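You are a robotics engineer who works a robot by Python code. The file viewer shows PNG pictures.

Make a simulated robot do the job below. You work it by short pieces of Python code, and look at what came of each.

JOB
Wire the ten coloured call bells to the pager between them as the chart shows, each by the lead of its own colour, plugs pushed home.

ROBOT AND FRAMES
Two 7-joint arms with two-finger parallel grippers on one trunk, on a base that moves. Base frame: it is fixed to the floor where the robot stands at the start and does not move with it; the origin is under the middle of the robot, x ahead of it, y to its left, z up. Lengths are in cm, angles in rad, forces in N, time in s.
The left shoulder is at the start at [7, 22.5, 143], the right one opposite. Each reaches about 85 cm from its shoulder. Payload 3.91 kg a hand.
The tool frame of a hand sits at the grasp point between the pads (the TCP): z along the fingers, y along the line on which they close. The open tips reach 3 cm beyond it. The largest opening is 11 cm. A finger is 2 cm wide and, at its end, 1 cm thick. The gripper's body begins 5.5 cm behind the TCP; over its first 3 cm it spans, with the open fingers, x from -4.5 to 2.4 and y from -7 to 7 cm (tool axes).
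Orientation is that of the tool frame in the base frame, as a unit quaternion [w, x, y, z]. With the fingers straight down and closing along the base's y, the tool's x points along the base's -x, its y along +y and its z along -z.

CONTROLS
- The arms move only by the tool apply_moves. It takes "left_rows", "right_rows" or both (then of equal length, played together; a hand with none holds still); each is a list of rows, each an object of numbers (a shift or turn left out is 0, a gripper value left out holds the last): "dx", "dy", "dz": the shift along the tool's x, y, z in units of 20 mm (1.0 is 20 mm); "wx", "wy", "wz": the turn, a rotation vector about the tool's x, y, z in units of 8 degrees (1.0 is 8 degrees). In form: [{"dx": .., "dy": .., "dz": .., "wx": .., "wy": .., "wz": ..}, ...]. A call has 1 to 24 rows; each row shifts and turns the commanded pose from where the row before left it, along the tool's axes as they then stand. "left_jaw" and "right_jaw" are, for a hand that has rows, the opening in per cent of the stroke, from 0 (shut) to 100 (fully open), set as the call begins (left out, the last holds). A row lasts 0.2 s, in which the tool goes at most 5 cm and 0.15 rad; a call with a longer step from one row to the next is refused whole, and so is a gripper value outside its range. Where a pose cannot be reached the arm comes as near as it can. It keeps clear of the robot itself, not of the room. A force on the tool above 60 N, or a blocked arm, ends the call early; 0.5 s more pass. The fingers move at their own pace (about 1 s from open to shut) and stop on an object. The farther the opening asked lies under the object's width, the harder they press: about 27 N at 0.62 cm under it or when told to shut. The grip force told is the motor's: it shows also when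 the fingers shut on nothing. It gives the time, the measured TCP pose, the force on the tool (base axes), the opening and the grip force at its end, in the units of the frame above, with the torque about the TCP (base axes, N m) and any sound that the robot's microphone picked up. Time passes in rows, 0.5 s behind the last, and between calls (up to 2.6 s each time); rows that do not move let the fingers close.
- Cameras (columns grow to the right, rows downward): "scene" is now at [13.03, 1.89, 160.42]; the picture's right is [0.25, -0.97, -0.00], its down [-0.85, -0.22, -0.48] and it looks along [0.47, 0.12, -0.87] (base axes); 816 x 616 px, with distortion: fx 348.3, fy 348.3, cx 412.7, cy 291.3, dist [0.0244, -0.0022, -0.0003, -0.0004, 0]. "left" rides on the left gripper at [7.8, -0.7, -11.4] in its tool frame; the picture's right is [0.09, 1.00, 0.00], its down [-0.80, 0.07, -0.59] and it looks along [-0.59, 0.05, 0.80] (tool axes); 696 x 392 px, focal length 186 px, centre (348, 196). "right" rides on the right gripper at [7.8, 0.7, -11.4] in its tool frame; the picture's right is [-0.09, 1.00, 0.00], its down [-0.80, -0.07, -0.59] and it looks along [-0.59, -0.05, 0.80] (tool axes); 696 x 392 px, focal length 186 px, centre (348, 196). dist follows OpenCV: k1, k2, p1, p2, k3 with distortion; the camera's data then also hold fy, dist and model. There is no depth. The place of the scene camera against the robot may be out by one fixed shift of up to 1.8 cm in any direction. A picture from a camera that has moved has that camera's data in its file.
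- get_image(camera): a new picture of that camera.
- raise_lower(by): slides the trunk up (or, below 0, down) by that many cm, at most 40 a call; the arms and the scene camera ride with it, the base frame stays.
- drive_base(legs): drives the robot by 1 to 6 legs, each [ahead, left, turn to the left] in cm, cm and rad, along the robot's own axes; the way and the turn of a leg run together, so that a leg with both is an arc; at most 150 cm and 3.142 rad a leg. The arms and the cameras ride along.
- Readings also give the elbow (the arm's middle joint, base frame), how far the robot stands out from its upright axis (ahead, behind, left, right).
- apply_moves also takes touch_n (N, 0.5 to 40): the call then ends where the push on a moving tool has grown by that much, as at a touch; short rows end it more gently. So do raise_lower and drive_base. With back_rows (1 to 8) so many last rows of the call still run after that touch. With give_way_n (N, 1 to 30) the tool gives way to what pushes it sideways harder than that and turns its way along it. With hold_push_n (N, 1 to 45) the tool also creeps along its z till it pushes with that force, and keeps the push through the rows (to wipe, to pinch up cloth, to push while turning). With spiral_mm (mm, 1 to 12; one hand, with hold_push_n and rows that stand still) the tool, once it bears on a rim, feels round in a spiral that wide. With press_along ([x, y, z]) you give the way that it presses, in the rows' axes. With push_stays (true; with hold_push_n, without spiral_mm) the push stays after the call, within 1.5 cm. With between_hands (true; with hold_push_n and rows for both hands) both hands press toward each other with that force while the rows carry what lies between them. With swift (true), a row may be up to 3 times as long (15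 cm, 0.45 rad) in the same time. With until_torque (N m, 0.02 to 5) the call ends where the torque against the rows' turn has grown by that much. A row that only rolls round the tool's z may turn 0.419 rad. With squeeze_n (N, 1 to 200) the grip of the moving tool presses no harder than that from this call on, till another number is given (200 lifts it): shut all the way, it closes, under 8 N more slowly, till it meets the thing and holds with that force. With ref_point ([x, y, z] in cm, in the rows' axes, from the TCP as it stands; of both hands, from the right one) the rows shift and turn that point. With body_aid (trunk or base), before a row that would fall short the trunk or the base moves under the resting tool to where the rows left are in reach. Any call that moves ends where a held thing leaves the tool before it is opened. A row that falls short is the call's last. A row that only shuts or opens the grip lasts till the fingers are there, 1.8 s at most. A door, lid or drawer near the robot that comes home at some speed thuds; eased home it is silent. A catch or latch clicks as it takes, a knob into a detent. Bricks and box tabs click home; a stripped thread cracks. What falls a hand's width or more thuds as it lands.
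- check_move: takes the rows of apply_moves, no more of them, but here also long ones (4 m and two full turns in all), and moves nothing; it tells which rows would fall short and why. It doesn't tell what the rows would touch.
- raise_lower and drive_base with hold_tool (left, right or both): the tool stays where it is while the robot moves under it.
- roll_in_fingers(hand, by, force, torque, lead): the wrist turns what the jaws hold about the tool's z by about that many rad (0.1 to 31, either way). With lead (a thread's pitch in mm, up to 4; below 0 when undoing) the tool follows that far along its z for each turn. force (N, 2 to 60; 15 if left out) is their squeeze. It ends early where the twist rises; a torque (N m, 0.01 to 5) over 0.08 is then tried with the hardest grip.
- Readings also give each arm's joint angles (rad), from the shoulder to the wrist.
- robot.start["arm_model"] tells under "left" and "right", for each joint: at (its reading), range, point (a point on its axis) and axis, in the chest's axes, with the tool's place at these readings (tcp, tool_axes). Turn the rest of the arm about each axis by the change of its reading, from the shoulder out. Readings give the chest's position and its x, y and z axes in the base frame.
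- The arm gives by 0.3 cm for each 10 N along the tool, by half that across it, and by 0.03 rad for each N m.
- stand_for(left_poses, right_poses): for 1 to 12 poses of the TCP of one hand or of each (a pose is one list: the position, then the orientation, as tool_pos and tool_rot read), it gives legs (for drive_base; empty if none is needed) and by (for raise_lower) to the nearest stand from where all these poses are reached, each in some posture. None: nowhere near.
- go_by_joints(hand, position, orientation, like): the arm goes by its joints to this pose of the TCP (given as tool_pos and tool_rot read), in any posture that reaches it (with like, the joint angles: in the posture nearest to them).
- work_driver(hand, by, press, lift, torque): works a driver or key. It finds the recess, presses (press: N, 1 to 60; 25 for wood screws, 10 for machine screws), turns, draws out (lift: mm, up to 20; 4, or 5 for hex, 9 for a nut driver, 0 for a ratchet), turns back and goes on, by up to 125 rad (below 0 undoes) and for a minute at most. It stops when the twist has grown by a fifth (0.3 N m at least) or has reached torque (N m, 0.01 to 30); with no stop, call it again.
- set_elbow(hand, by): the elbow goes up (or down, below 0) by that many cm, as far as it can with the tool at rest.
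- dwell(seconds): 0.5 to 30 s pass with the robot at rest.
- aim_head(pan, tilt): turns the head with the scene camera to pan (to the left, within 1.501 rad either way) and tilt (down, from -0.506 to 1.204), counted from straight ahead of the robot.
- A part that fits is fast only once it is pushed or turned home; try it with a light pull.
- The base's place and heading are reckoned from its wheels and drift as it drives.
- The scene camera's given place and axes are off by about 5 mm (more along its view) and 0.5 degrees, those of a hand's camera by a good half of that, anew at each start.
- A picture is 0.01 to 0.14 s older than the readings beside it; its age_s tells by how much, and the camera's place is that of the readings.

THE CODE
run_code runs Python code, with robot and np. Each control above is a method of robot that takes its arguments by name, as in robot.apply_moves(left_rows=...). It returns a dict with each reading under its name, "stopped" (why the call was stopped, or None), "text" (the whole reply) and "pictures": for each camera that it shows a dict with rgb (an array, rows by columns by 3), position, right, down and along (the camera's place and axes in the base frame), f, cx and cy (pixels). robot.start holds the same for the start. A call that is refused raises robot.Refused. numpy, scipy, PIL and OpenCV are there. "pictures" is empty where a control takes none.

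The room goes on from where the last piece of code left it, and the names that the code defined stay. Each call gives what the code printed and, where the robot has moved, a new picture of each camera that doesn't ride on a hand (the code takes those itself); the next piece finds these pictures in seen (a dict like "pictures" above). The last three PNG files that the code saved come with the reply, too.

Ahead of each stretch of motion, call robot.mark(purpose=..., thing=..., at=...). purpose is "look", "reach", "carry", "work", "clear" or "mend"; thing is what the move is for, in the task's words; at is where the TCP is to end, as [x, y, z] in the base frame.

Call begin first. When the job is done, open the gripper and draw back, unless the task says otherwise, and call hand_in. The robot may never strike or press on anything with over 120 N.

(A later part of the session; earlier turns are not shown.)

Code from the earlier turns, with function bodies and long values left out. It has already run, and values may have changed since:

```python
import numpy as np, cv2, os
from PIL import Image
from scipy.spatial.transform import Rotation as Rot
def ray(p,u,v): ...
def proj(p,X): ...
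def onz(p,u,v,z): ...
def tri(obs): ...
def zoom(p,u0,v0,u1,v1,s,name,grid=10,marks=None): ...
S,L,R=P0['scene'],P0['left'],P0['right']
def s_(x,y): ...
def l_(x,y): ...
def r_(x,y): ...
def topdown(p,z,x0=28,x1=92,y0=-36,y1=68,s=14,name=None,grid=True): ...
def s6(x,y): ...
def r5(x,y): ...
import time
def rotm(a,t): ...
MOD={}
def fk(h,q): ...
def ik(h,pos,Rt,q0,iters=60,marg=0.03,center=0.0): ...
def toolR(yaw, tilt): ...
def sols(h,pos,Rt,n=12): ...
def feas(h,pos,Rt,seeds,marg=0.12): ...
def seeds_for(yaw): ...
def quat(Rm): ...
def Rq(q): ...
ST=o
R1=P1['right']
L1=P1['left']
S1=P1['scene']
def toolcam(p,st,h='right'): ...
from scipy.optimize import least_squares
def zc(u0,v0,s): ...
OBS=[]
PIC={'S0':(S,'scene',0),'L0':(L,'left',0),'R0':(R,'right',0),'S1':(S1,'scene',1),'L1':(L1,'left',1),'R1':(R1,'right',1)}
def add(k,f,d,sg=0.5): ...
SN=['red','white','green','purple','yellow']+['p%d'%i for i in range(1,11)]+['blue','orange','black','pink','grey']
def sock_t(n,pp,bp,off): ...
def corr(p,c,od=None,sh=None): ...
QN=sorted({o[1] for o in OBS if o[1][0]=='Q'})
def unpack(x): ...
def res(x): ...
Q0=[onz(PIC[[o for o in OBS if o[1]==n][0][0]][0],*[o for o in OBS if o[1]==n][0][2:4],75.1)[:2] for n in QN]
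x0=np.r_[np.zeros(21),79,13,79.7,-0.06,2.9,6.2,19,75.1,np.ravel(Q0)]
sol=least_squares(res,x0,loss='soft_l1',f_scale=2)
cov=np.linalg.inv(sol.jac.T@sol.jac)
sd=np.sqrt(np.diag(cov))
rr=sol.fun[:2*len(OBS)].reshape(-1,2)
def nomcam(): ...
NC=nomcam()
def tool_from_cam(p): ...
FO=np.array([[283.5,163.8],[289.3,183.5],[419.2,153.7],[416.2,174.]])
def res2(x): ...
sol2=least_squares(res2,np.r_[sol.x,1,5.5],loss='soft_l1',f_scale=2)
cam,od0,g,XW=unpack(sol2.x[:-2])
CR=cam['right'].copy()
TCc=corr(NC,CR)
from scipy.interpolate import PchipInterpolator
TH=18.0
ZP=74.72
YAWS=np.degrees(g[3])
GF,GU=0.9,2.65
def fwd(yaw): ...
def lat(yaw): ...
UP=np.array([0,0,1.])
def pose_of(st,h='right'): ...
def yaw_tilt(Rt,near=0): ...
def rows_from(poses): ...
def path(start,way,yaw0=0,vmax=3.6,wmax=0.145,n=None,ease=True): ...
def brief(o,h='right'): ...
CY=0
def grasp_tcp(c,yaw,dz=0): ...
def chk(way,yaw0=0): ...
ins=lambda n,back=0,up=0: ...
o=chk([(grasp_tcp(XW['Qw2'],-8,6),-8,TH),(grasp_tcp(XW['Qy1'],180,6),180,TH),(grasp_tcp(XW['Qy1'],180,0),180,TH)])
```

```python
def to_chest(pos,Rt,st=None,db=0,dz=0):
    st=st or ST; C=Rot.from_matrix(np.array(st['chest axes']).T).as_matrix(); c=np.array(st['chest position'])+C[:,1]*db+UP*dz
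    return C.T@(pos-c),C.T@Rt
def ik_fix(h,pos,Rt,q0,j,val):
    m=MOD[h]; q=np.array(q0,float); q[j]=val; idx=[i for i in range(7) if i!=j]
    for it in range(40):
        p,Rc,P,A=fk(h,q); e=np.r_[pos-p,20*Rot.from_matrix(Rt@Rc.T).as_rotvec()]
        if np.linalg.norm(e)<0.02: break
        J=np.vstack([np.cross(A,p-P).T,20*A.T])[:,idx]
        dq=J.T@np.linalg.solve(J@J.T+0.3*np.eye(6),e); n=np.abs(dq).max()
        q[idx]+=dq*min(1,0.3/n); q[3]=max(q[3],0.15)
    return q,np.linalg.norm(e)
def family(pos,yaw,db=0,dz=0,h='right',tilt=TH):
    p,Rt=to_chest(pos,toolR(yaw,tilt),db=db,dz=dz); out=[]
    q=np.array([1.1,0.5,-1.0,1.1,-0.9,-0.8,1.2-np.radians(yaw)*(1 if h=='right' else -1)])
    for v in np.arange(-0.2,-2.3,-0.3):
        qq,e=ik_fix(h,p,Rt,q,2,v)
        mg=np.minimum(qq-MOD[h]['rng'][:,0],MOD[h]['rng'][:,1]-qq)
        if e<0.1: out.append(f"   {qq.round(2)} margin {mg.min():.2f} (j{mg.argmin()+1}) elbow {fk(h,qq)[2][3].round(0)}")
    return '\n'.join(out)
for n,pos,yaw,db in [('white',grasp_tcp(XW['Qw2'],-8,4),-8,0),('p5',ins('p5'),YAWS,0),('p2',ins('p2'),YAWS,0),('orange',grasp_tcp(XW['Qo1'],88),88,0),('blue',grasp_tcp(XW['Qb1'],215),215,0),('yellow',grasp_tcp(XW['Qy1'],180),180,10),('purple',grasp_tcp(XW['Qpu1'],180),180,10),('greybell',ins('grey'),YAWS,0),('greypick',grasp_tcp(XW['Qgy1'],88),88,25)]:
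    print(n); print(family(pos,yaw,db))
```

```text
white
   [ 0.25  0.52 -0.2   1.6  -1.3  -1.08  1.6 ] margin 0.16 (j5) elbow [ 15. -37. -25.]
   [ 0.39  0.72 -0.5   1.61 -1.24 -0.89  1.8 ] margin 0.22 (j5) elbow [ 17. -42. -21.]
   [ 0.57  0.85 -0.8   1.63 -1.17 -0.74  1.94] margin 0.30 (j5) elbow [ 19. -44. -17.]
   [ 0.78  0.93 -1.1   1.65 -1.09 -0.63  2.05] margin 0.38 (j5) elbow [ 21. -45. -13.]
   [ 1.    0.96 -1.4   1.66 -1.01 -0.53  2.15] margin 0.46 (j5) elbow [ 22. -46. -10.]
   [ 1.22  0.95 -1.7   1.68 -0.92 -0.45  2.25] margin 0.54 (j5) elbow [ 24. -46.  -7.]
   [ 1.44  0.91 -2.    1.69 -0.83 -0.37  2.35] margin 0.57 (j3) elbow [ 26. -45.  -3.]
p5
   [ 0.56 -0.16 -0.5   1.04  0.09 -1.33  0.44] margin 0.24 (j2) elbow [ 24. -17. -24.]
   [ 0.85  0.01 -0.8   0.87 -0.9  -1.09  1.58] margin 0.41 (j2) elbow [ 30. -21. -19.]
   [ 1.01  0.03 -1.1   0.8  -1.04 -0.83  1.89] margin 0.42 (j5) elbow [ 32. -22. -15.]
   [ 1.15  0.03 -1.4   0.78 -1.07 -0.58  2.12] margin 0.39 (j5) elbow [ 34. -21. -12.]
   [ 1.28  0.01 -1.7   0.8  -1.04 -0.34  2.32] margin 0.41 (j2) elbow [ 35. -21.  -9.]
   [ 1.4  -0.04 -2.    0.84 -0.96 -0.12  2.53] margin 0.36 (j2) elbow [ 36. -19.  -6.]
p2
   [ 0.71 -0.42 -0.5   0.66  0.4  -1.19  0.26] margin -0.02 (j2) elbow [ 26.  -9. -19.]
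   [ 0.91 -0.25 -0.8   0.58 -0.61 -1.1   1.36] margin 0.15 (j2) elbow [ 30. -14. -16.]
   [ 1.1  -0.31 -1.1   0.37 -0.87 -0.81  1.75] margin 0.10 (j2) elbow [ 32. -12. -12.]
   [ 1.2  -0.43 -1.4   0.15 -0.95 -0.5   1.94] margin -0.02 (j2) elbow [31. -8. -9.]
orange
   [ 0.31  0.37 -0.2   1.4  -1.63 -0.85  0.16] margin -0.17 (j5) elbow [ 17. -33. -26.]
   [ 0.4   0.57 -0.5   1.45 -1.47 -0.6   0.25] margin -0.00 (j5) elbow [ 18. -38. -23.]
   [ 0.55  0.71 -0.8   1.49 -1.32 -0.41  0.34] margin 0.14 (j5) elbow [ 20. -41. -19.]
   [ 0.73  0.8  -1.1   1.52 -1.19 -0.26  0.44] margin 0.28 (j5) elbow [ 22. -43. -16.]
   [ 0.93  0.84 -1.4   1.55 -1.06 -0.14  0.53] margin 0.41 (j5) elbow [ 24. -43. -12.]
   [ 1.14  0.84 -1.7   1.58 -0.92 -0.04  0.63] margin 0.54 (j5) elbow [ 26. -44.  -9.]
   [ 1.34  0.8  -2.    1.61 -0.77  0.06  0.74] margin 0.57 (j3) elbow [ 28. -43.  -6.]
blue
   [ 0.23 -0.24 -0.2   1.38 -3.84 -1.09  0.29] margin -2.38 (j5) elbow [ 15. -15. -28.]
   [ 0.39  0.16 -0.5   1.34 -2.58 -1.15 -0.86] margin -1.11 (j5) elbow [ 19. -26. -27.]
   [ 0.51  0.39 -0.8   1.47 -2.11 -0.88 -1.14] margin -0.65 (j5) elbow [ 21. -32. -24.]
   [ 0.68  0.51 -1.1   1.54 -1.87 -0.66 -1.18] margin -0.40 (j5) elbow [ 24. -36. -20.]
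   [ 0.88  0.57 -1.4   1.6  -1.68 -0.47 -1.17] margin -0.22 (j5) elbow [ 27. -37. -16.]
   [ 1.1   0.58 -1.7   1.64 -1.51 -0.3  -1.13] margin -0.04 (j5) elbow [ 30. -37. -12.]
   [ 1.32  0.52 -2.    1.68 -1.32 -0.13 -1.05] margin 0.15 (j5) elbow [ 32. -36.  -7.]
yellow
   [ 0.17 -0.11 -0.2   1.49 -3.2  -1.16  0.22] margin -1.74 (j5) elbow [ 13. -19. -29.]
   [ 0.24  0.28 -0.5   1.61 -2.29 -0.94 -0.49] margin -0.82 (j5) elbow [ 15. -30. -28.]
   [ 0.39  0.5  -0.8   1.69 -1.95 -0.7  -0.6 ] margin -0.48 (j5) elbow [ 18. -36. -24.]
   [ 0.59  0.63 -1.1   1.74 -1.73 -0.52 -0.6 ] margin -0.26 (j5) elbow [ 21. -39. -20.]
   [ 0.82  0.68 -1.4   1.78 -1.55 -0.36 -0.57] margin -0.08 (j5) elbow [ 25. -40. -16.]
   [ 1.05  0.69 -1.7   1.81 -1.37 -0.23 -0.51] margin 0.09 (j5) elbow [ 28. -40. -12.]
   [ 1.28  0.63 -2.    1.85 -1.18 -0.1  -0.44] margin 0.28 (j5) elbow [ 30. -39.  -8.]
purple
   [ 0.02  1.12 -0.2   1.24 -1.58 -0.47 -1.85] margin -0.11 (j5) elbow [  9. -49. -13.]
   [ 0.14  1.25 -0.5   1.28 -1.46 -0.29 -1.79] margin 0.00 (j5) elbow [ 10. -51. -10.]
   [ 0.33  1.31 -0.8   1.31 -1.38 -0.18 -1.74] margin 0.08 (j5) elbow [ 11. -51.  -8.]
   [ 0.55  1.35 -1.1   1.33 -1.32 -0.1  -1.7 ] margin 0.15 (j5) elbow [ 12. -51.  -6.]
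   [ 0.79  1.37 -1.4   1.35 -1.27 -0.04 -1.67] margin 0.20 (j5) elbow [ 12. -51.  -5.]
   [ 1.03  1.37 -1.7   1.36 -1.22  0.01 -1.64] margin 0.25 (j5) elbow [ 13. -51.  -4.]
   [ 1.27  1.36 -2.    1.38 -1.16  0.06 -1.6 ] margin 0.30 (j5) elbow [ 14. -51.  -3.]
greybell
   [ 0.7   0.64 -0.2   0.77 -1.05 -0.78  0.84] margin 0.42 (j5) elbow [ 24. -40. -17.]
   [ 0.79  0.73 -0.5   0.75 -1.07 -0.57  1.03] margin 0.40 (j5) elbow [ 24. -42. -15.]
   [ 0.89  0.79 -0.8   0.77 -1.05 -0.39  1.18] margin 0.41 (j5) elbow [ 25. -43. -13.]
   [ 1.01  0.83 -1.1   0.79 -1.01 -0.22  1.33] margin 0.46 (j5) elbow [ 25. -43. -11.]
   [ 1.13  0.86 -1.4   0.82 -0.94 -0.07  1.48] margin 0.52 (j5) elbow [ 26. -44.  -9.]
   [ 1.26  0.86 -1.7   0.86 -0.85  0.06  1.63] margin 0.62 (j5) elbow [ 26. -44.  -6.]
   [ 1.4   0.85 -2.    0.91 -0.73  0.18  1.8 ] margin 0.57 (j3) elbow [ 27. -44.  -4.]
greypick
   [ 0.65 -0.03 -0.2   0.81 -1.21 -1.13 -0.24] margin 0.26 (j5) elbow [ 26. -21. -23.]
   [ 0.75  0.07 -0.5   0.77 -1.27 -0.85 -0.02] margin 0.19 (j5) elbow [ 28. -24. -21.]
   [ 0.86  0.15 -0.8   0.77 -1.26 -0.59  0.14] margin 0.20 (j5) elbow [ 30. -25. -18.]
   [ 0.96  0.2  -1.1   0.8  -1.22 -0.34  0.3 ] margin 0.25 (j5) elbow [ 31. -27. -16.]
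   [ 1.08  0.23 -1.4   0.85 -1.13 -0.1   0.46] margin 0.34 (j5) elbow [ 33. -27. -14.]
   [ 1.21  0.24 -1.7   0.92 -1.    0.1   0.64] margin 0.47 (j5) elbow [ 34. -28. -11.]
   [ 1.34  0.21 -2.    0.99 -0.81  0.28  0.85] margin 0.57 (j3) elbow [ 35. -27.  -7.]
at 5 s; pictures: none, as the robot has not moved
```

```python
def world_fk(h,q,st=None):
    st=st or ST; C=Rot.from_matrix(np.array(st['chest axes']).T).as_matrix(); c=np.array(st['chest position'])
    p,Rt,P,A=fk(h,q); return C@p+c,C@Rt,P@C.T+c
tgt=grasp_tcp(XW['Qw2'],-8,9)
qg,e=ik_fix('right',*to_chest(tgt,toolR(-8,TH)),[1.22,0.95,-1.7,1.68,-0.92,-0.45,2.25],2,-1.7); print(tgt,qg,e)
q0=np.array(ST['right_joint angles'])
for a in np.linspace(0,1,11):
    p,Rt,P=world_fk('right',q0+(qg-q0)*a); print(round(a,1),p.round(1),'tip',(p+3*Rt[:,2]).round(1),'cam',(p+Rt@[7.8,0.7,-11.4]).round(1),'el',P[3].round(0))
```

```text
[65.133 -9.887 86.37 ] [ 1.342  0.996 -1.7    1.771 -1.049 -0.41   2.333] 0.0028033685021376003
0.0 [ 60.2 -33.5  87.8] tip [ 60.2 -33.5  84.8] cam [ 52.5 -32.3  99.2] el [ 33. -12.  98.]
0.1 [ 68.9 -32.6  95.1] tip [ 69.4 -33.4  92.3] cam [ 59.3 -28.6 104.2] el [ 35. -14. 100.]
0.2 [ 76.2 -29.1 102.4] tip [ 77.4 -30.4  99.9] cam [ 64.7 -24.  108.2] el [ 37. -16. 102.]
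0.3 [ 81.5 -23.5 108.2] tip [ 83.3 -24.9 106.2] cam [ 68.8 -18.8 110.7] el [ 39. -18. 104.]
0.4 [ 84.8 -16.7 111.6] tip [ 87.  -17.9 110.1] cam [ 71.3 -13.4 111.6] el [ 40. -19. 107.]
0.5 [ 85.9 -10.1 111.9] tip [ 88.5 -10.9 110.6] cam [ 72.2  -8.6 110.6] el [ 40. -21. 109.]
0.6 [ 85.2  -4.9 109.2] tip [ 87.8  -5.3 107.8] cam [ 71.4  -5.1 108. ] el [ 41. -22. 111.]
0.7 [ 82.7  -2.3 104.2] tip [ 85.2  -2.4 102.5] cam [ 68.9  -3.3 104.2] el [ 40. -24. 114.]
0.8 [78.5 -2.5 97.9] tip [80.7 -2.4 95.8] cam [ 65.   -3.5 100.3] el [ 40. -25. 116.]
0.9 [72.7 -5.3 91.6] tip [74.3 -5.3 89. ] cam [59.9 -5.2 97. ] el [ 39. -27. 118.]
1.0 [65.1 -9.9 86.4] tip [ 66.1 -10.   83.5] cam [54.4 -7.7 94.8] el [ 38. -28. 120.]
at 5 s; pictures: none, as the robot has not moved
```

```python
LOG=[]
def mv(way,jaw=None,vmax=3.6,n=None,ease=True,start=None,extra=0,check=True,**kw):
    """move the right hand through way; splits into calls of 24 rows at most"""
    global ST,CY
    ps=path(start or cur(),way,yaw0=CY,vmax=vmax,n=n,ease=ease); rows=rows_from(ps)+[{}]*extra
    if check:
        k=max(1,int(np.ceil(len(ps)/24))); sub=ps[::k] if (len(ps)-1)%k==0 else ps[::k]+[ps[-1]]
        c=robot.check_move(right_rows=rows_from(sub))
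        if c.get('right hand would fall short') not in (None,'none','no row',[],''): 
            if 'row' in c['text'] and 'no row' not in c['text']:
                print('CHECK:',c['text']); raise RuntimeError('would fall short')
    while rows:
        m=len(rows) if len(rows)<=24 else (len(rows)+1)//2
        a=dict(right_rows=rows[:m],**kw); rows=rows[m:]
        if jaw is not None: a['right_jaw']=jaw
        ST=robot.apply_moves(**a); LOG.append(ST)
        if ST['stopped']: break
    CY=yaw_tilt(pose_of(ST)[1],way[-1][1])[0]
    brief(ST); print('   rows',len(ps)-1,'aim',np.round(way[-1][0],2))
    return ST
def cur(): return pose_of(ST)
def snap():
    p=robot.get_image(camera='right')['pictures']['right']; q=corr(p,CR); q['tool']=tool_from_cam(p); q['raw']=p; return q
print(robot.check_move(right_rows=[{'dz':-0.5}]))
tgt=grasp_tcp(XW['Qw2'],-8,4.5)
robot.mark(purpose='reach',thing='white lead, first plug',at=grasp_tcp(XW['Qw2'],-8).tolist())
mv([(tgt+[-1,-6,3.5],-7,TH*0.8),(tgt,-8,TH)],jaw=26)
A1=snap(); print(A1['tool'][0],yaw_tilt(A1['tool'][1]))
zoom(A1,0,0,696,260,2,'a.png',grid=50)
c=XW['Qw2']; topdown(A1,ZP,c[0]-5,c[0]+5,c[1]-7,c[1]+4,s=60,name='b.png')
```

```text
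{'stopped': None, 'text': 'every row is in reach', 'every row is in reach': '', 'pictures': {}}
t=8.2 stop=None pos=[65.16 -9.76 81.79] yaw=-8.1 tilt=18.0 F=[-0.3, -1.0, -0.5] M=[-0.02, -0.02, 0.02] w=2.87 gf=0.0 q=[0.021, -0.023, 0.044, 1.778, 0.344, -1.477, -0.319] el=[24.29, -2.29, 94.18] chest=[16.62, 19.95, 123.99]
   >> right joints allow a turn about the tool's z of: [1.92, -4.887]
   rows 9 aim [65.13 -9.89 81.87]
[65.019 -9.695 81.877] (np.float64(-8.13730358052236), np.float64(17.895561038713755))
at 8 s; pictures: scene, a.png, b.png
```

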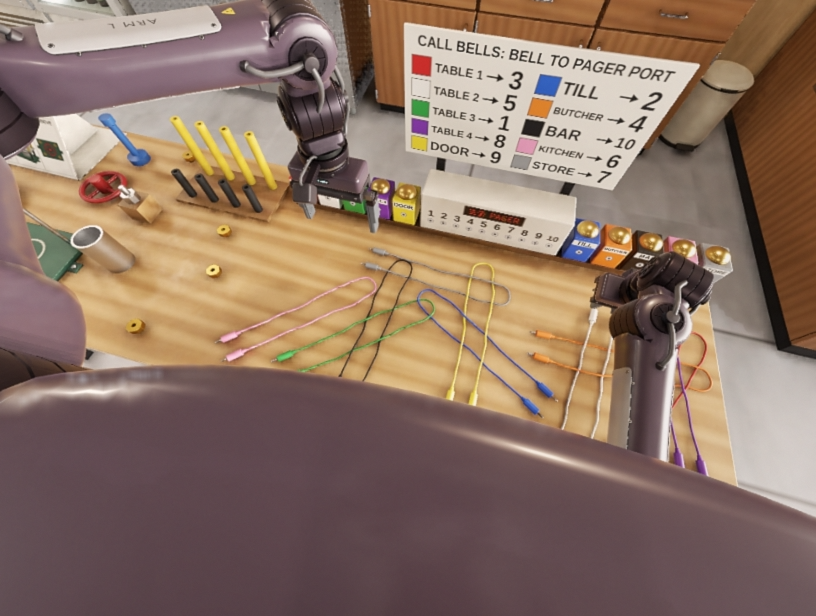

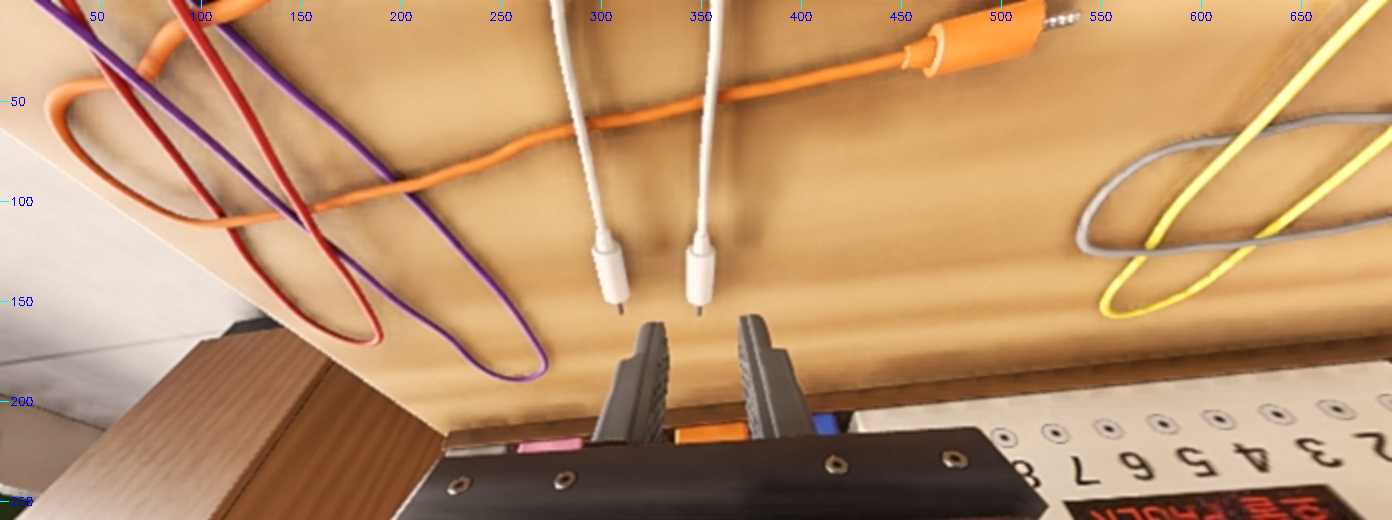

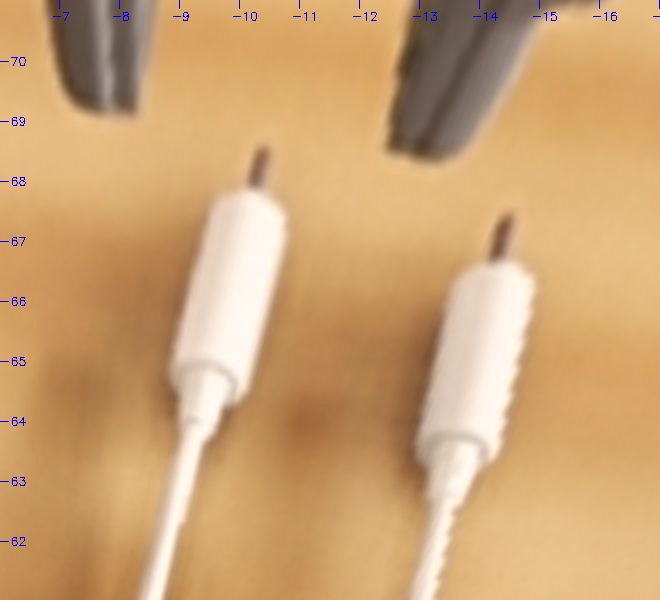

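```python
from scipy.ndimage import map_coordinates
from scipy.optimize import minimize
PL=dict(Lb=2.8,r=0.65,Lp=1.4,rp=0.175)
def cyl_hull(p,c,a,s0,s1,r,n=28):
    e1=np.cross(a,[0.13,0.21,0.97]); e1/=np.linalg.norm(e1); e2=np.cross(a,e1); t=np.linspace(0,2*np.pi,n,endpoint=False)
    ring=r*(np.outer(np.cos(t),e1)+np.outer(np.sin(t),e2))
    uv=proj(p,np.vstack([c+a*s0+ring,c+a*s1+ring]))
    idx=cv2.convexHull(uv.astype(np.float32),returnPoints=False)[:,0]
    return uv[idx]
def resample(H,n):
    H=np.vstack([H,H[:1]]); d=np.r_[0,np.cumsum(np.linalg.norm(np.diff(H,axis=0),axis=1))]
    t=(np.arange(n)+0.5)/n*d[-1]; f=lambda t:np.stack([np.interp(t%d[-1],d,H[:,0]),np.interp(t%d[-1],d,H[:,1])],1)
    P=f(t); T=f(t+0.4)-f(t-0.4); T/=np.linalg.norm(T,axis=1)[:,None]+1e-9; N=np.stack([T[:,1],-T[:,0]],1)
    N*=np.sign(np.sum(N*(P-P.mean(0))))
    return P,N,d[-1]
def lab(p):
    if 'lab' not in p: p['lab']=cv2.cvtColor(p['rgb'].astype(np.float32)/255,cv2.COLOR_RGB2Lab)*np.array([0.6,1,1],np.float32)
    return p['lab']
def samp(I,P): return np.stack([map_coordinates(I[...,k],[P[:,1],P[:,0]],order=1,mode='nearest') for k in range(I.shape[2])],1)
def plug_score(p,c,a,pl=None,pin=0.5):
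    pl=pl or PL; I=lab(p)
    Hb=cyl_hull(p,c,a,-pl['Lb']/2,pl['Lb']/2,pl['r']); P,N,ln=resample(Hb,80)
    s=np.mean(np.sqrt(np.linalg.norm(samp(I,P+0.7*N)-samp(I,P-0.7*N),axis=1)+1))
    if pin:
        Hp=cyl_hull(p,c,a,pl['Lb']/2,pl['Lb']/2+pl['Lp'],pl['rp'],12); P,N,l2=resample(Hp,24)
        s+=pin*0.35*np.mean(np.sqrt(np.linalg.norm(samp(I,P+0.7*N)-samp(I,P-0.7*N),axis=1)+1))
    return s
def fit_plug(p,c0,yaw0,z=None,rng_=0.6,dyaw=10,pl=None):
    z=ZP if z is None else z
    f=lambda v:-plug_score(p,np.array([v[0],v[1],z]),fwd(v[2]*20),pl)
    G=[np.r_[np.array(c0[:2])+(df*fwd(yaw0)+dl*lat(yaw0))[:2],(yaw0+dy)/20] for df in np.arange(-rng_,rng_+.01,0.2) for dl in np.arange(-rng_,rng_+.01,0.12) for dy in np.arange(-dyaw,dyaw+.1,5)]
    sc_=np.array([f(v) for v in G]); best=None
    for i in np.argsort(sc_)[:3]:
        r_=minimize(f,G[i],method='Nelder-Mead',options=dict(xatol=0.005,fatol=1e-4,initial_simplex=G[i]+np.vstack([np.zeros(3),0.1*np.eye(3)])))
        if best is None or r_.fun<best.fun: best=r_
    return np.array([best.x[0],best.x[1],z]),best.x[2]*20,-best.fun
def overlay(p,plugs,box,s,name=None,marks=None,pl=None):
    pl=pl or PL; u0,v0,u1,v1=[int(b) for b in box]; u0=max(u0,0); v0=max(v0,0)
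    im=zoom(p,u0,v0,u1,v1,s,None,grid=10,marks=marks)
    for c,a in plugs:
        for H in (cyl_hull(p,c,a,-pl['Lb']/2,pl['Lb']/2,pl['r']),cyl_hull(p,c,a,pl['Lb']/2,pl['Lb']/2+pl['Lp'],pl['rp'])):
            for q in resample(H,40)[0]:
                cv2.circle(im,(int((q[0]-u0+0.5)*s),int((q[1]-v0+0.5)*s)),1,(0,90,255),-1)
    if name: Image.fromarray(im).save(name)
    return im
t=time.time()
F=[fit_plug(A1,c,y) for c,y in [((65.95,-9.83),-13),((64.8,-13.95),-13),(XW['Qo1'],86)]]; print(F,time.time()-t)
def fall(v):
    pl=dict(Lb=v[9],r=v[10],Lp=v[11],rp=0.175)
    return -sum(plug_score(A1,np.r_[v[3*i:3*i+2],ZP],fwd(v[3*i+2]*20),pl) for i in range(3))
v0=np.r_[np.ravel([[c[0],c[1],y/20] for c,y,_ in F]),2.8,0.65,1.4]
r_=minimize(fall,v0,method='Powell',bounds=[(a-0.25,a+0.25) for a in v0]); print(r_.x,r_.fun,fall(v0))
a=overlay(A1,[(c,fwd(y)) for c,y,_ in F[:2]],(290,105,370,170),9); b=overlay(A1,[(c,fwd(y)) for c,y,_ in F[2:]],(445,0,550,65),9)
Image.fromarray(np.hstack([a,b])).save('a.png')
zoom(A1,485,185,696,240,7,'b.png')
```

```text
[(array([65.958, -9.806, 74.72 ]), np.float64(-13.92382480477535), np.float64(4.320947170257568)), (array([ 64.792, -13.908,  74.72 ]), np.float64(-12.662687817208166), np.float64(4.349102973937988)), (array([59.626,  0.347, 74.72 ]), np.float64(87.70047644253964), np.float64(3.9925296306610107))] 4.057447910308838
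[ 65.967  -9.815  -0.688  64.809 -13.908  -0.622  59.628   0.37    4.386   2.701   0.652   1.221] -12.911082 -12.66258
at 8 s; pictures: a.png, b.png
```

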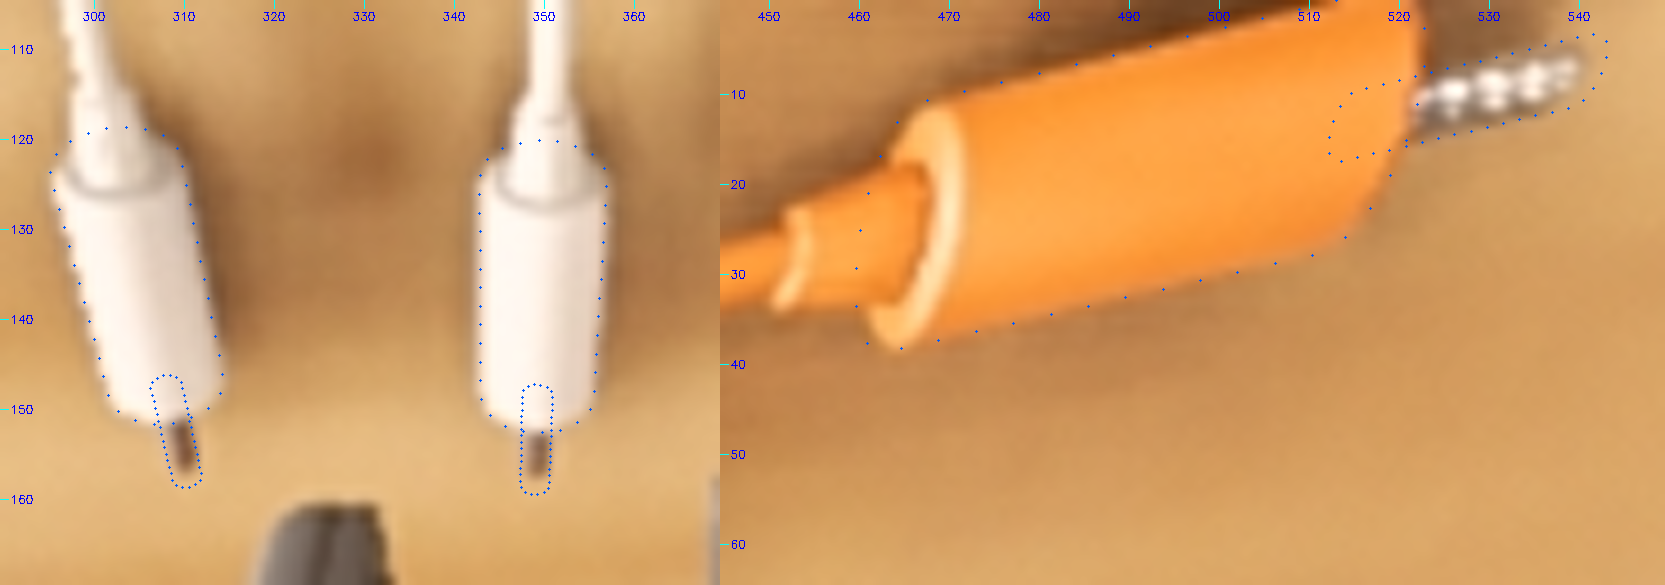

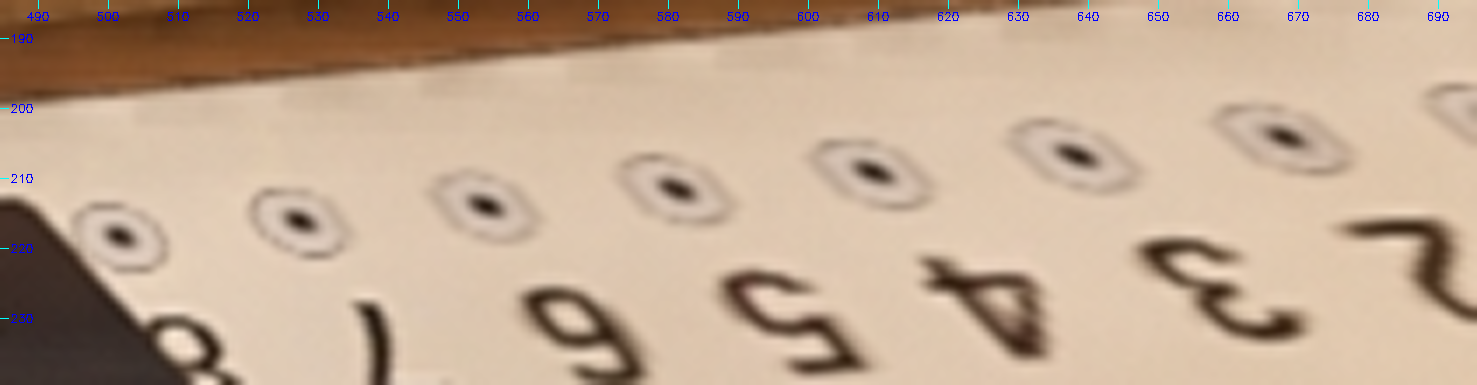

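```python
PL.update(Lb=2.7,Lp=1.3)
def hole(p,uv,rad=5):
    I=cv2.cvtColor(p['rgb'],cv2.COLOR_RGB2GRAY).astype(np.float32)
    D=cv2.GaussianBlur(I,(0,0),3.0)-cv2.GaussianBlur(I,(0,0),1.0)
    u,v=int(round(uv[0])),int(round(uv[1])); W=D[v-rad:v+rad+1,u-rad:u+rad+1]
    j,i=np.unravel_index(W.argmax(),W.shape); u+=i-rad; v+=j-rad
    W=D[v-3:v+4,u-3:u+4]; W=np.clip(W-0.4*D[v,u],0,None); yy,xx=np.mgrid[-3:4,-3:4]
    return np.array([u+(W*xx).sum()/W.sum(),v+(W*yy).sum()/W.sum()])
PIC['A1']=(A1['raw'],'right',1)
for n in ['p%d'%i for i in range(2,9)]:
    pr=proj(A1,XW[n]); h=hole(A1,pr); print(n,pr,h); OBS.append(('A1',n,h[0],h[1],0.3))
for n,(c,y,_) in zip(['Qw2','Qw1','Qo1'],F): OBS.append(('A1',n,*proj(A1,c),0.5))
sol2=least_squares(res2,sol2.x,loss='soft_l1',f_scale=2)
cam,od0,g,XW=unpack(sol2.x[:-2]); print(cam,od0,g,sol2.x[-2:],np.sqrt(np.mean(sol2.fun**2)),sep='\n')
print(np.sqrt(np.diag(np.linalg.inv(sol2.jac.T@sol2.jac)))[:29])
ST=robot.set_elbow(hand='right',by=22); brief(ST)
```

```text
p2 [664.332 203.617] [668.165 204.138]
p3 [634.751 206.204] [638.394 206.813]
p4 [606.04  208.715] [609.344 209.125]
p5 [578.162 211.153] [581.336 211.649]
p6 [551.082 213.521] [553.966 213.949]
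p7 [524.765 215.823] [527.44 216.13]
p8 [499.181 218.06 ] [501.803 218.284]
{'scene': array([-1.111,  1.002, -1.257, -0.003,  0.004, -0.01 ]), 'left': array([ 0.324, -0.002, -1.016,  0.001,  0.003, -0.003]), 'right': array([-0.293, -0.149,  0.316, -0.01 ,  0.003, -0.007])}
[ 0.337  0.288 -0.001]
[79.916 14.609 79.137 -0.067  3.019  6.308 20.056 74.799]
[0.969 5.601]
0.6298337335489855
[0.211 0.242 0.181 0.003 0.002 0.002 0.132 0.123 0.139 0.003 0.002 0.002 0.027 0.057 0.116 0.003 0.001 0.001 0.089 0.099 0.001 0.125 0.057 0.069 0.002 0.009
 0.023 0.052 0.098]
t=10.7 stop=None pos=[65.05 -9.92 81.82] yaw=-8.3 tilt=18.0 F=[-0.4, 0.3, 0.1] M=[0.02, 0.0, 0.03] w=2.87 gf=0.1 q=[0.25, 0.492, -0.154, 1.628, -1.379, -1.114, 1.639] el=[28.99, -16.98, 98.79] chest=[16.62, 19.77, 123.91]
   >> right hand out of reach, approached as far as the arm can: row 1
at 11 s; pictures: scene
```

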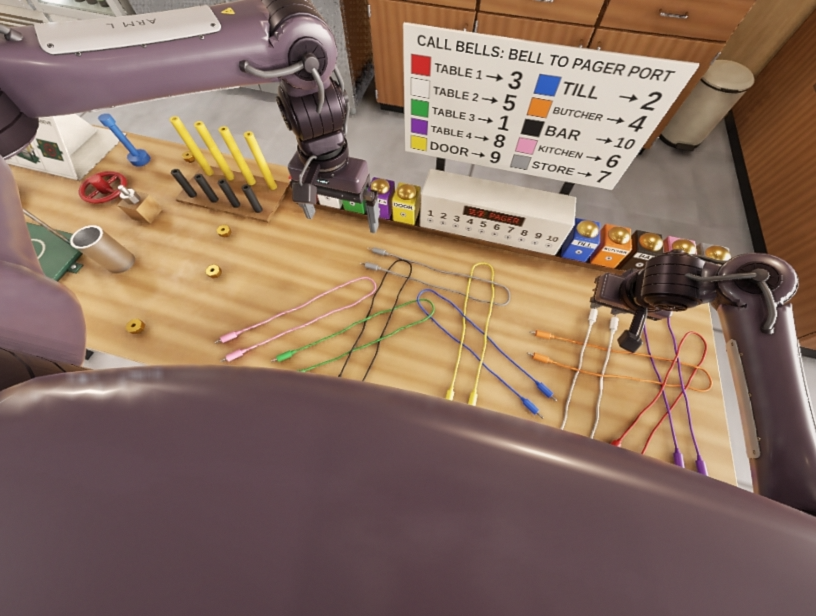

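```python
A2=snap(); print(A2['tool'][0],yaw_tilt(A2['tool'][1]),ST['right_tool_pos'])
PIC['A2']=(A2['raw'],'right',1)
for n in ['p%d'%i for i in range(2,9)]:
    pr=proj(A2,XW[n]); h=hole(A2,pr); print(n,pr,h); OBS.append(('A2',n,h[0],h[1],0.3))
F2=[fit_plug(A2,c,y,rng_=0.4,dyaw=5) for c,y,_ in F]; print(F2)
for n,(c,y,_) in zip(['Qw2','Qw1','Qo1'],F2): OBS.append(('A2',n,*proj(A2,c),0.5))
def ba(x0=None,sp=0.08,sr=0.002):
    keys=list(PIC); nq=29+2*len(QN)
    by={k:[o for o in OBS if o[0]==k] for k in keys}
    def rs(x):
        cam,od0,g,X=unpack(x[:nq]); w,gp=x[nq:nq+2]; E=x[nq+2:].reshape(-1,6); r=[]
        for k,e in zip(keys,E):
            p,c,s=PIC[k]; pc=corr(p,cam[c]+e,od0 if s==0 else None); o=by[k]
            r.append(np.ravel((proj(pc,np.array([X[a[1]] for a in o]))-np.array([a[2:4] for a in o]))/np.array([a[4] for a in o])[:,None]))
        Fp=np.array([[w,-gp,3],[-w,-gp,3],[w,gp,3],[-w,gp,3]])
        return np.r_[np.concatenate(r),x[0:3]/1.0,x[3:6]/0.008,x[6:9]/0.25,x[9:12]/0.005,x[12:15]/0.25,x[15:18]/0.005,x[18:20]/1.0,x[20]/0.01,
            np.ravel(proj(corr(NC,x[12:18]),Fp)-FO)/0.5,(w-1)/0.05,(gp-5.5)/0.08,np.ravel(E/np.r_[[sp]*3,[sr]*3])]
    x0=np.r_[sol2.x,np.zeros(6*len(keys))]
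    s=least_squares(rs,x0,loss='soft_l1',f_scale=2)
    cam,od0,g,X=unpack(s.x[:nq]); print(cam,od0,g,s.x[nq:nq+2],s.x[nq+2:].reshape(-1,6),np.sqrt(np.mean(s.fun**2)),sep='\n')
    print(np.sqrt(np.diag(np.linalg.inv(s.jac.T@s.jac)))[:29]); return cam,od0,g,X
cam,od0,g,XW=ba()
o=chk([(grasp_tcp(XW['Qw2'],-13,0),-13,TH),(ins('p5',5,4),YAWS,TH),(ins('p5'),YAWS,TH),(grasp_tcp(XW['Qo1'],88,6),88,TH),(grasp_tcp(XW['Qo1'],88,0),88,TH),(ins('p2',5,4),YAWS,TH),(ins('p2'),YAWS,TH)])
o=chk([(ins('p5',5,4),YAWS,TH),(grasp_tcp(XW['Qb1'],215,6),215,TH),(grasp_tcp(XW['Qb1'],215,0),215,TH)])
```

```text
[64.995 -9.725 81.686] (np.float64(-8.275393297409792), np.float64(17.929551351889632)) [65.05, -9.92, 81.82]
p2 [679.339 205.216] [672.15  204.833]
p3 [648.034 207.937] [641.404 207.221]
p4 [617.759 210.567] [612.1  209.74]
p5 [588.462 213.113] [583.576 212.032]
p6 [560.099 215.577] [555.991 214.295]
p7 [532.624 217.964] [529.397 216.675]
p8 [505.998 220.278] [503.471 218.792]
[(array([65.826, -9.689, 74.72 ]), np.float64(-14.007771314754315), np.float64(4.7297892570495605)), (array([ 64.677, -13.779,  74.72 ]), np.float64(-12.725367308961989), np.float64(4.629578590393066)), (array([59.561,  0.366, 74.72 ]), np.float64(87.16485099218929), np.float64(3.890237331390381))]
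{'scene': array([-0.947,  0.461, -0.547, -0.008,  0.006, -0.004]), 'left': array([ 0.083,  0.071, -0.352,  0.   , -0.001,  0.001]), 'right': array([-0.173, -0.126,  0.561, -0.006, -0.004, -0.005])}
[ 0.274  0.559 -0.001]
[80.139 14.36  78.817 -0.073  2.997  6.283 19.943 74.552]
[0.954 5.522]
[[ 0.015 -0.003  0.008  0.     0.001 -0.   ]
 [ 0.009  0.006 -0.047  0.    -0.     0.   ]
 [ 0.011  0.012  0.005 -0.     0.001  0.001]
 [-0.02   0.006 -0.012 -0.    -0.    -0.   ]
 [-0.     0.001  0.015 -0.     0.     0.   ]
 [ 0.061 -0.017  0.02  -0.002  0.002 -0.001]
 [-0.013 -0.045  0.028  0.001 -0.001 -0.001]
 [-0.069  0.049 -0.013 -0.    -0.001 -0.001]]
0.48445123166791454
[0.292 0.399 0.272 0.005 0.003 0.003 0.177 0.162 0.201 0.003 0.002 0.002 0.042 0.069 0.165 0.004 0.002 0.002 0.146 0.175 0.002 0.161 0.112 0.145 0.003 0.012
 0.027 0.069 0.152]
8 every row is in reach
8 every row is in reach
at 11 s; pictures: scene
```

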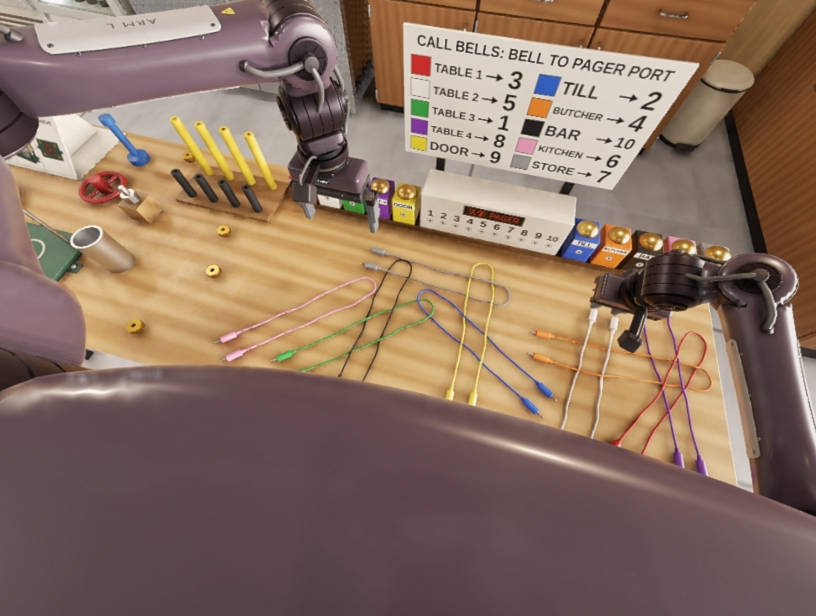

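```python
CR=cam['right'].copy(); CS=cam['scene'].copy(); CL=cam['left'].copy(); ZP=g[7]; ZS=g[2]; YAWS=np.degrees(g[3]); TCc=corr(NC,CR)
def recal(p):
    q=corr(p['raw'],CR); q['tool']=p['tool']; q['raw']=p['raw']; return q
A2=recal(A2)
c,y,s=fit_plug(A2,XW['Qw2'],-13,rng_=0.4,dyaw=5); print(c,y,s)
GF=0.95
tg=grasp_tcp(c,y)
st0=A2['tool']
ps=path(st0,[(tg+UP*2.2,y,TH),(tg+UP*0.5,y,TH)],yaw0=CY,vmax=1.0,ease=False)
ps+= [(tg+UP*(0.5-0.1*k),toolR(y,TH)) for k in range(1,12)]
ST=robot.apply_moves(right_rows=rows_from(ps),touch_n=2.5); brief(ST); print(tg)
A3=snap(); print(A3['tool'][0],yaw_tilt(A3['tool'][1]))
overlay(A3,[(c,fwd(y))],(300,120,400,215),7,'a.png');
```

```text
[65.964 -9.73  74.552] -14.002982742758782 4.732708930969238
t=14.6 stop=stopped in row 13 (right hand): the force on the tool changed by as much as was asked; the commanded pose now lies on the row's line, as far along as the tool got pos=[65.09 -9.79 77.16] yaw=-13.5 tilt=18.2 F=[-0.2, -0.7, 0.4] M=[0.0, 0.03, 0.02] w=2.87 gf=0.0 q=[0.199, 0.531, -0.271, 1.569, -1.051, -1.077, 1.52] el=[27.9, -18.36, 98.61] chest=[16.6, 19.82, 123.91]
   >> right joints allow a turn about the tool's z of: [3.665, -5.585] | stopped in row 13 (right hand): the force on the tool changed by as much as was asked; the commanded pose now lies on the row's line, as far along as the tool got
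[65.042 -9.5   77.202]
[65.127 -9.733 77.153] (np.float64(-13.640604269923001), np.float64(17.93501055034421))
at 15 s; pictures: scene, a.png
```

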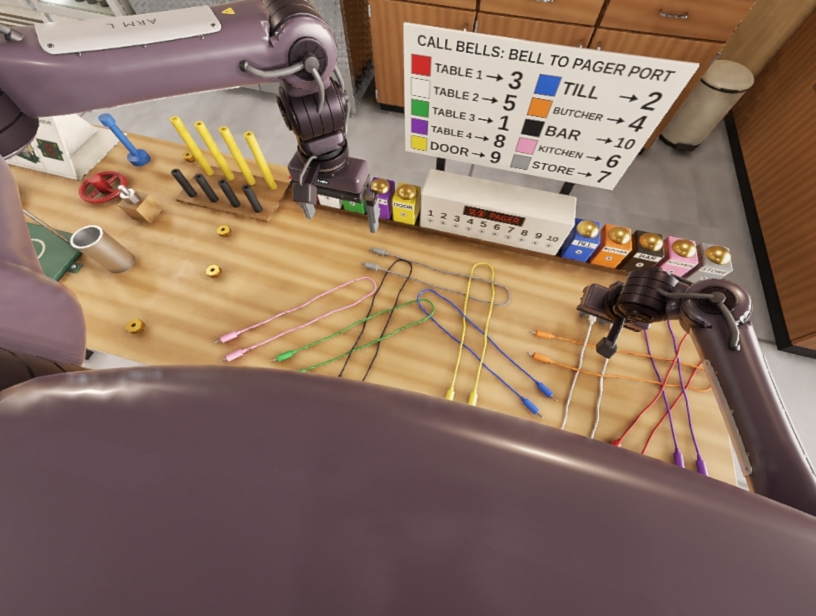

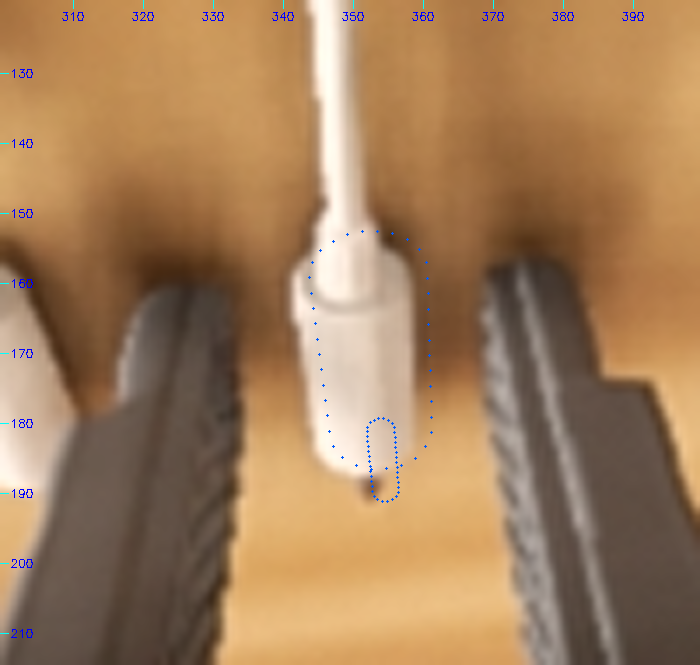

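```python
def fit_inhand(p,f0=None,pitch=False):
    """plug pose in the tool frame: returns (ahead, left, up, yaw, pitch) in the levelled hand frame"""
    q=dict(TCc); q['rgb']=p['rgb']; Rl=toolR(0,TH)
    for k in ('position','right','down','along'): q[k]=Rl@q[k]
    return q
def hand_view(p): return fit_inhand(p)
H=hand_view(A3); print('before',fit_plug(H,(GF,0),0,z=-2.5,rng_=0.4,dyaw=5))
ST=robot.apply_moves(right_rows=[{}],right_jaw=0); brief(ST)
A4=snap(); H=hand_view(A4); c,y,s=fit_plug(H,(GF,0),0,z=-2.5,rng_=0.4,dyaw=5); print('after',c,y,s)
overlay(H,[(c,fwd(y))],(310,130,390,215),8,'a.png');
```

```text
before (array([ 0.824, -0.015, -2.5  ]), np.float64(-0.4373870221382876), np.float64(4.335741996765137))
t=15.3 stop=None pos=[65.24 -9.77 77.27] yaw=-13.5 tilt=18.1 F=[0.0, -0.3, 0.8] M=[-0.02, 0.03, 0.02] w=1.19 gf=27.0 q=[0.204, 0.527, -0.271, 1.564, -1.054, -1.079, 1.52] el=[27.98, -17.73, 98.72] chest=[16.6, 19.82, 123.91]
   >> left_mean force: [-0.15, 0.05, -0.07] | right_mean force: [-0.08, 0.18, -0.3] | right joints allow a turn about the tool's z of: [3.665, -5.585]
after [ 0.699  0.002 -2.5  ] -1.0067211473105797 4.453841686248779
at 15 s; pictures: scene, a.png
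```

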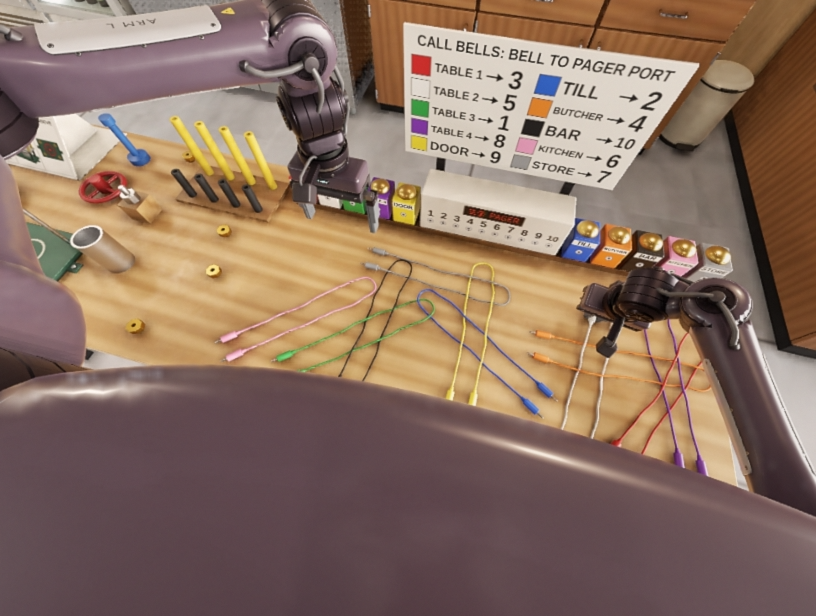

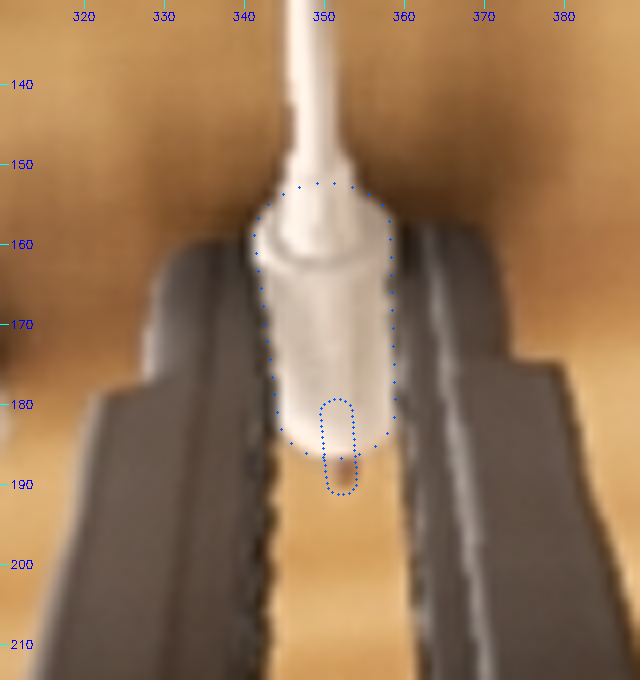

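```python
HF,HU=0.76,2.56
def pre(n,back,up=0): return XW[n]-fwd(YAWS)*(HF+PL['Lb']/2+PL['Lp']+back)+UP*(HU+up)
robot.mark(purpose='carry',thing='white plug to pager port 5',at=pre('p5',-1.3).tolist())
p0=cur()[0]
mv([(p0+[0.3,0.5,4],CY,TH),(pre('p5',3.5,3.5)-lat(YAWS)*3,YAWS,TH),(pre('p5',1.3,0.0),YAWS,TH)])
A5=snap(); print(A5['tool'][0],yaw_tilt(A5['tool'][1]))
H=hand_view(A5); c,y,s=fit_plug(H,(HF,0),0,z=-HU,rng_=0.3,dyaw=0); print('in hand',c,y,s)
mk=proj(A5,np.array([XW[n] for n in ('p3','p4','p5','p6','p7')])); print(mk)
overlay(H,[(c,fwd(y))],(280,130,420,225),8,'a.png',marks=mk);
zoom(A5,0,0,696,260,2,'b.png',grid=50);
```

```text
t=18.1 stop=None pos=[75.76 16.32 81.25] yaw=-4.7 tilt=17.9 F=[-0.4, 0.6, 0.3] M=[-0.06, -0.02, 0.03] w=1.16 gf=26.9 q=[0.848, 0.056, -0.885, 0.984, -1.056, -1.068, 1.812] el=[45.22, -4.75, 105.22] chest=[16.68, 20.0, 123.85]
   >> right joints allow a turn about the tool's z of: [2.618, -5.934]
   rows 11 aim [75.55 16.2  81.38]
[75.677 16.448 81.282] (np.float64(-4.807035357556887), np.float64(17.75365556871905))
in hand [ 0.698 -0.003 -2.56 ] -1.0978843728492342 3.6200616359710693
[[413.17  193.776]
 [381.993 195.95 ]
 [351.491 198.078]
 [321.64  200.16 ]
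 [292.421 202.198]]
at 18 s; pictures: scene, a.png, b.png
```

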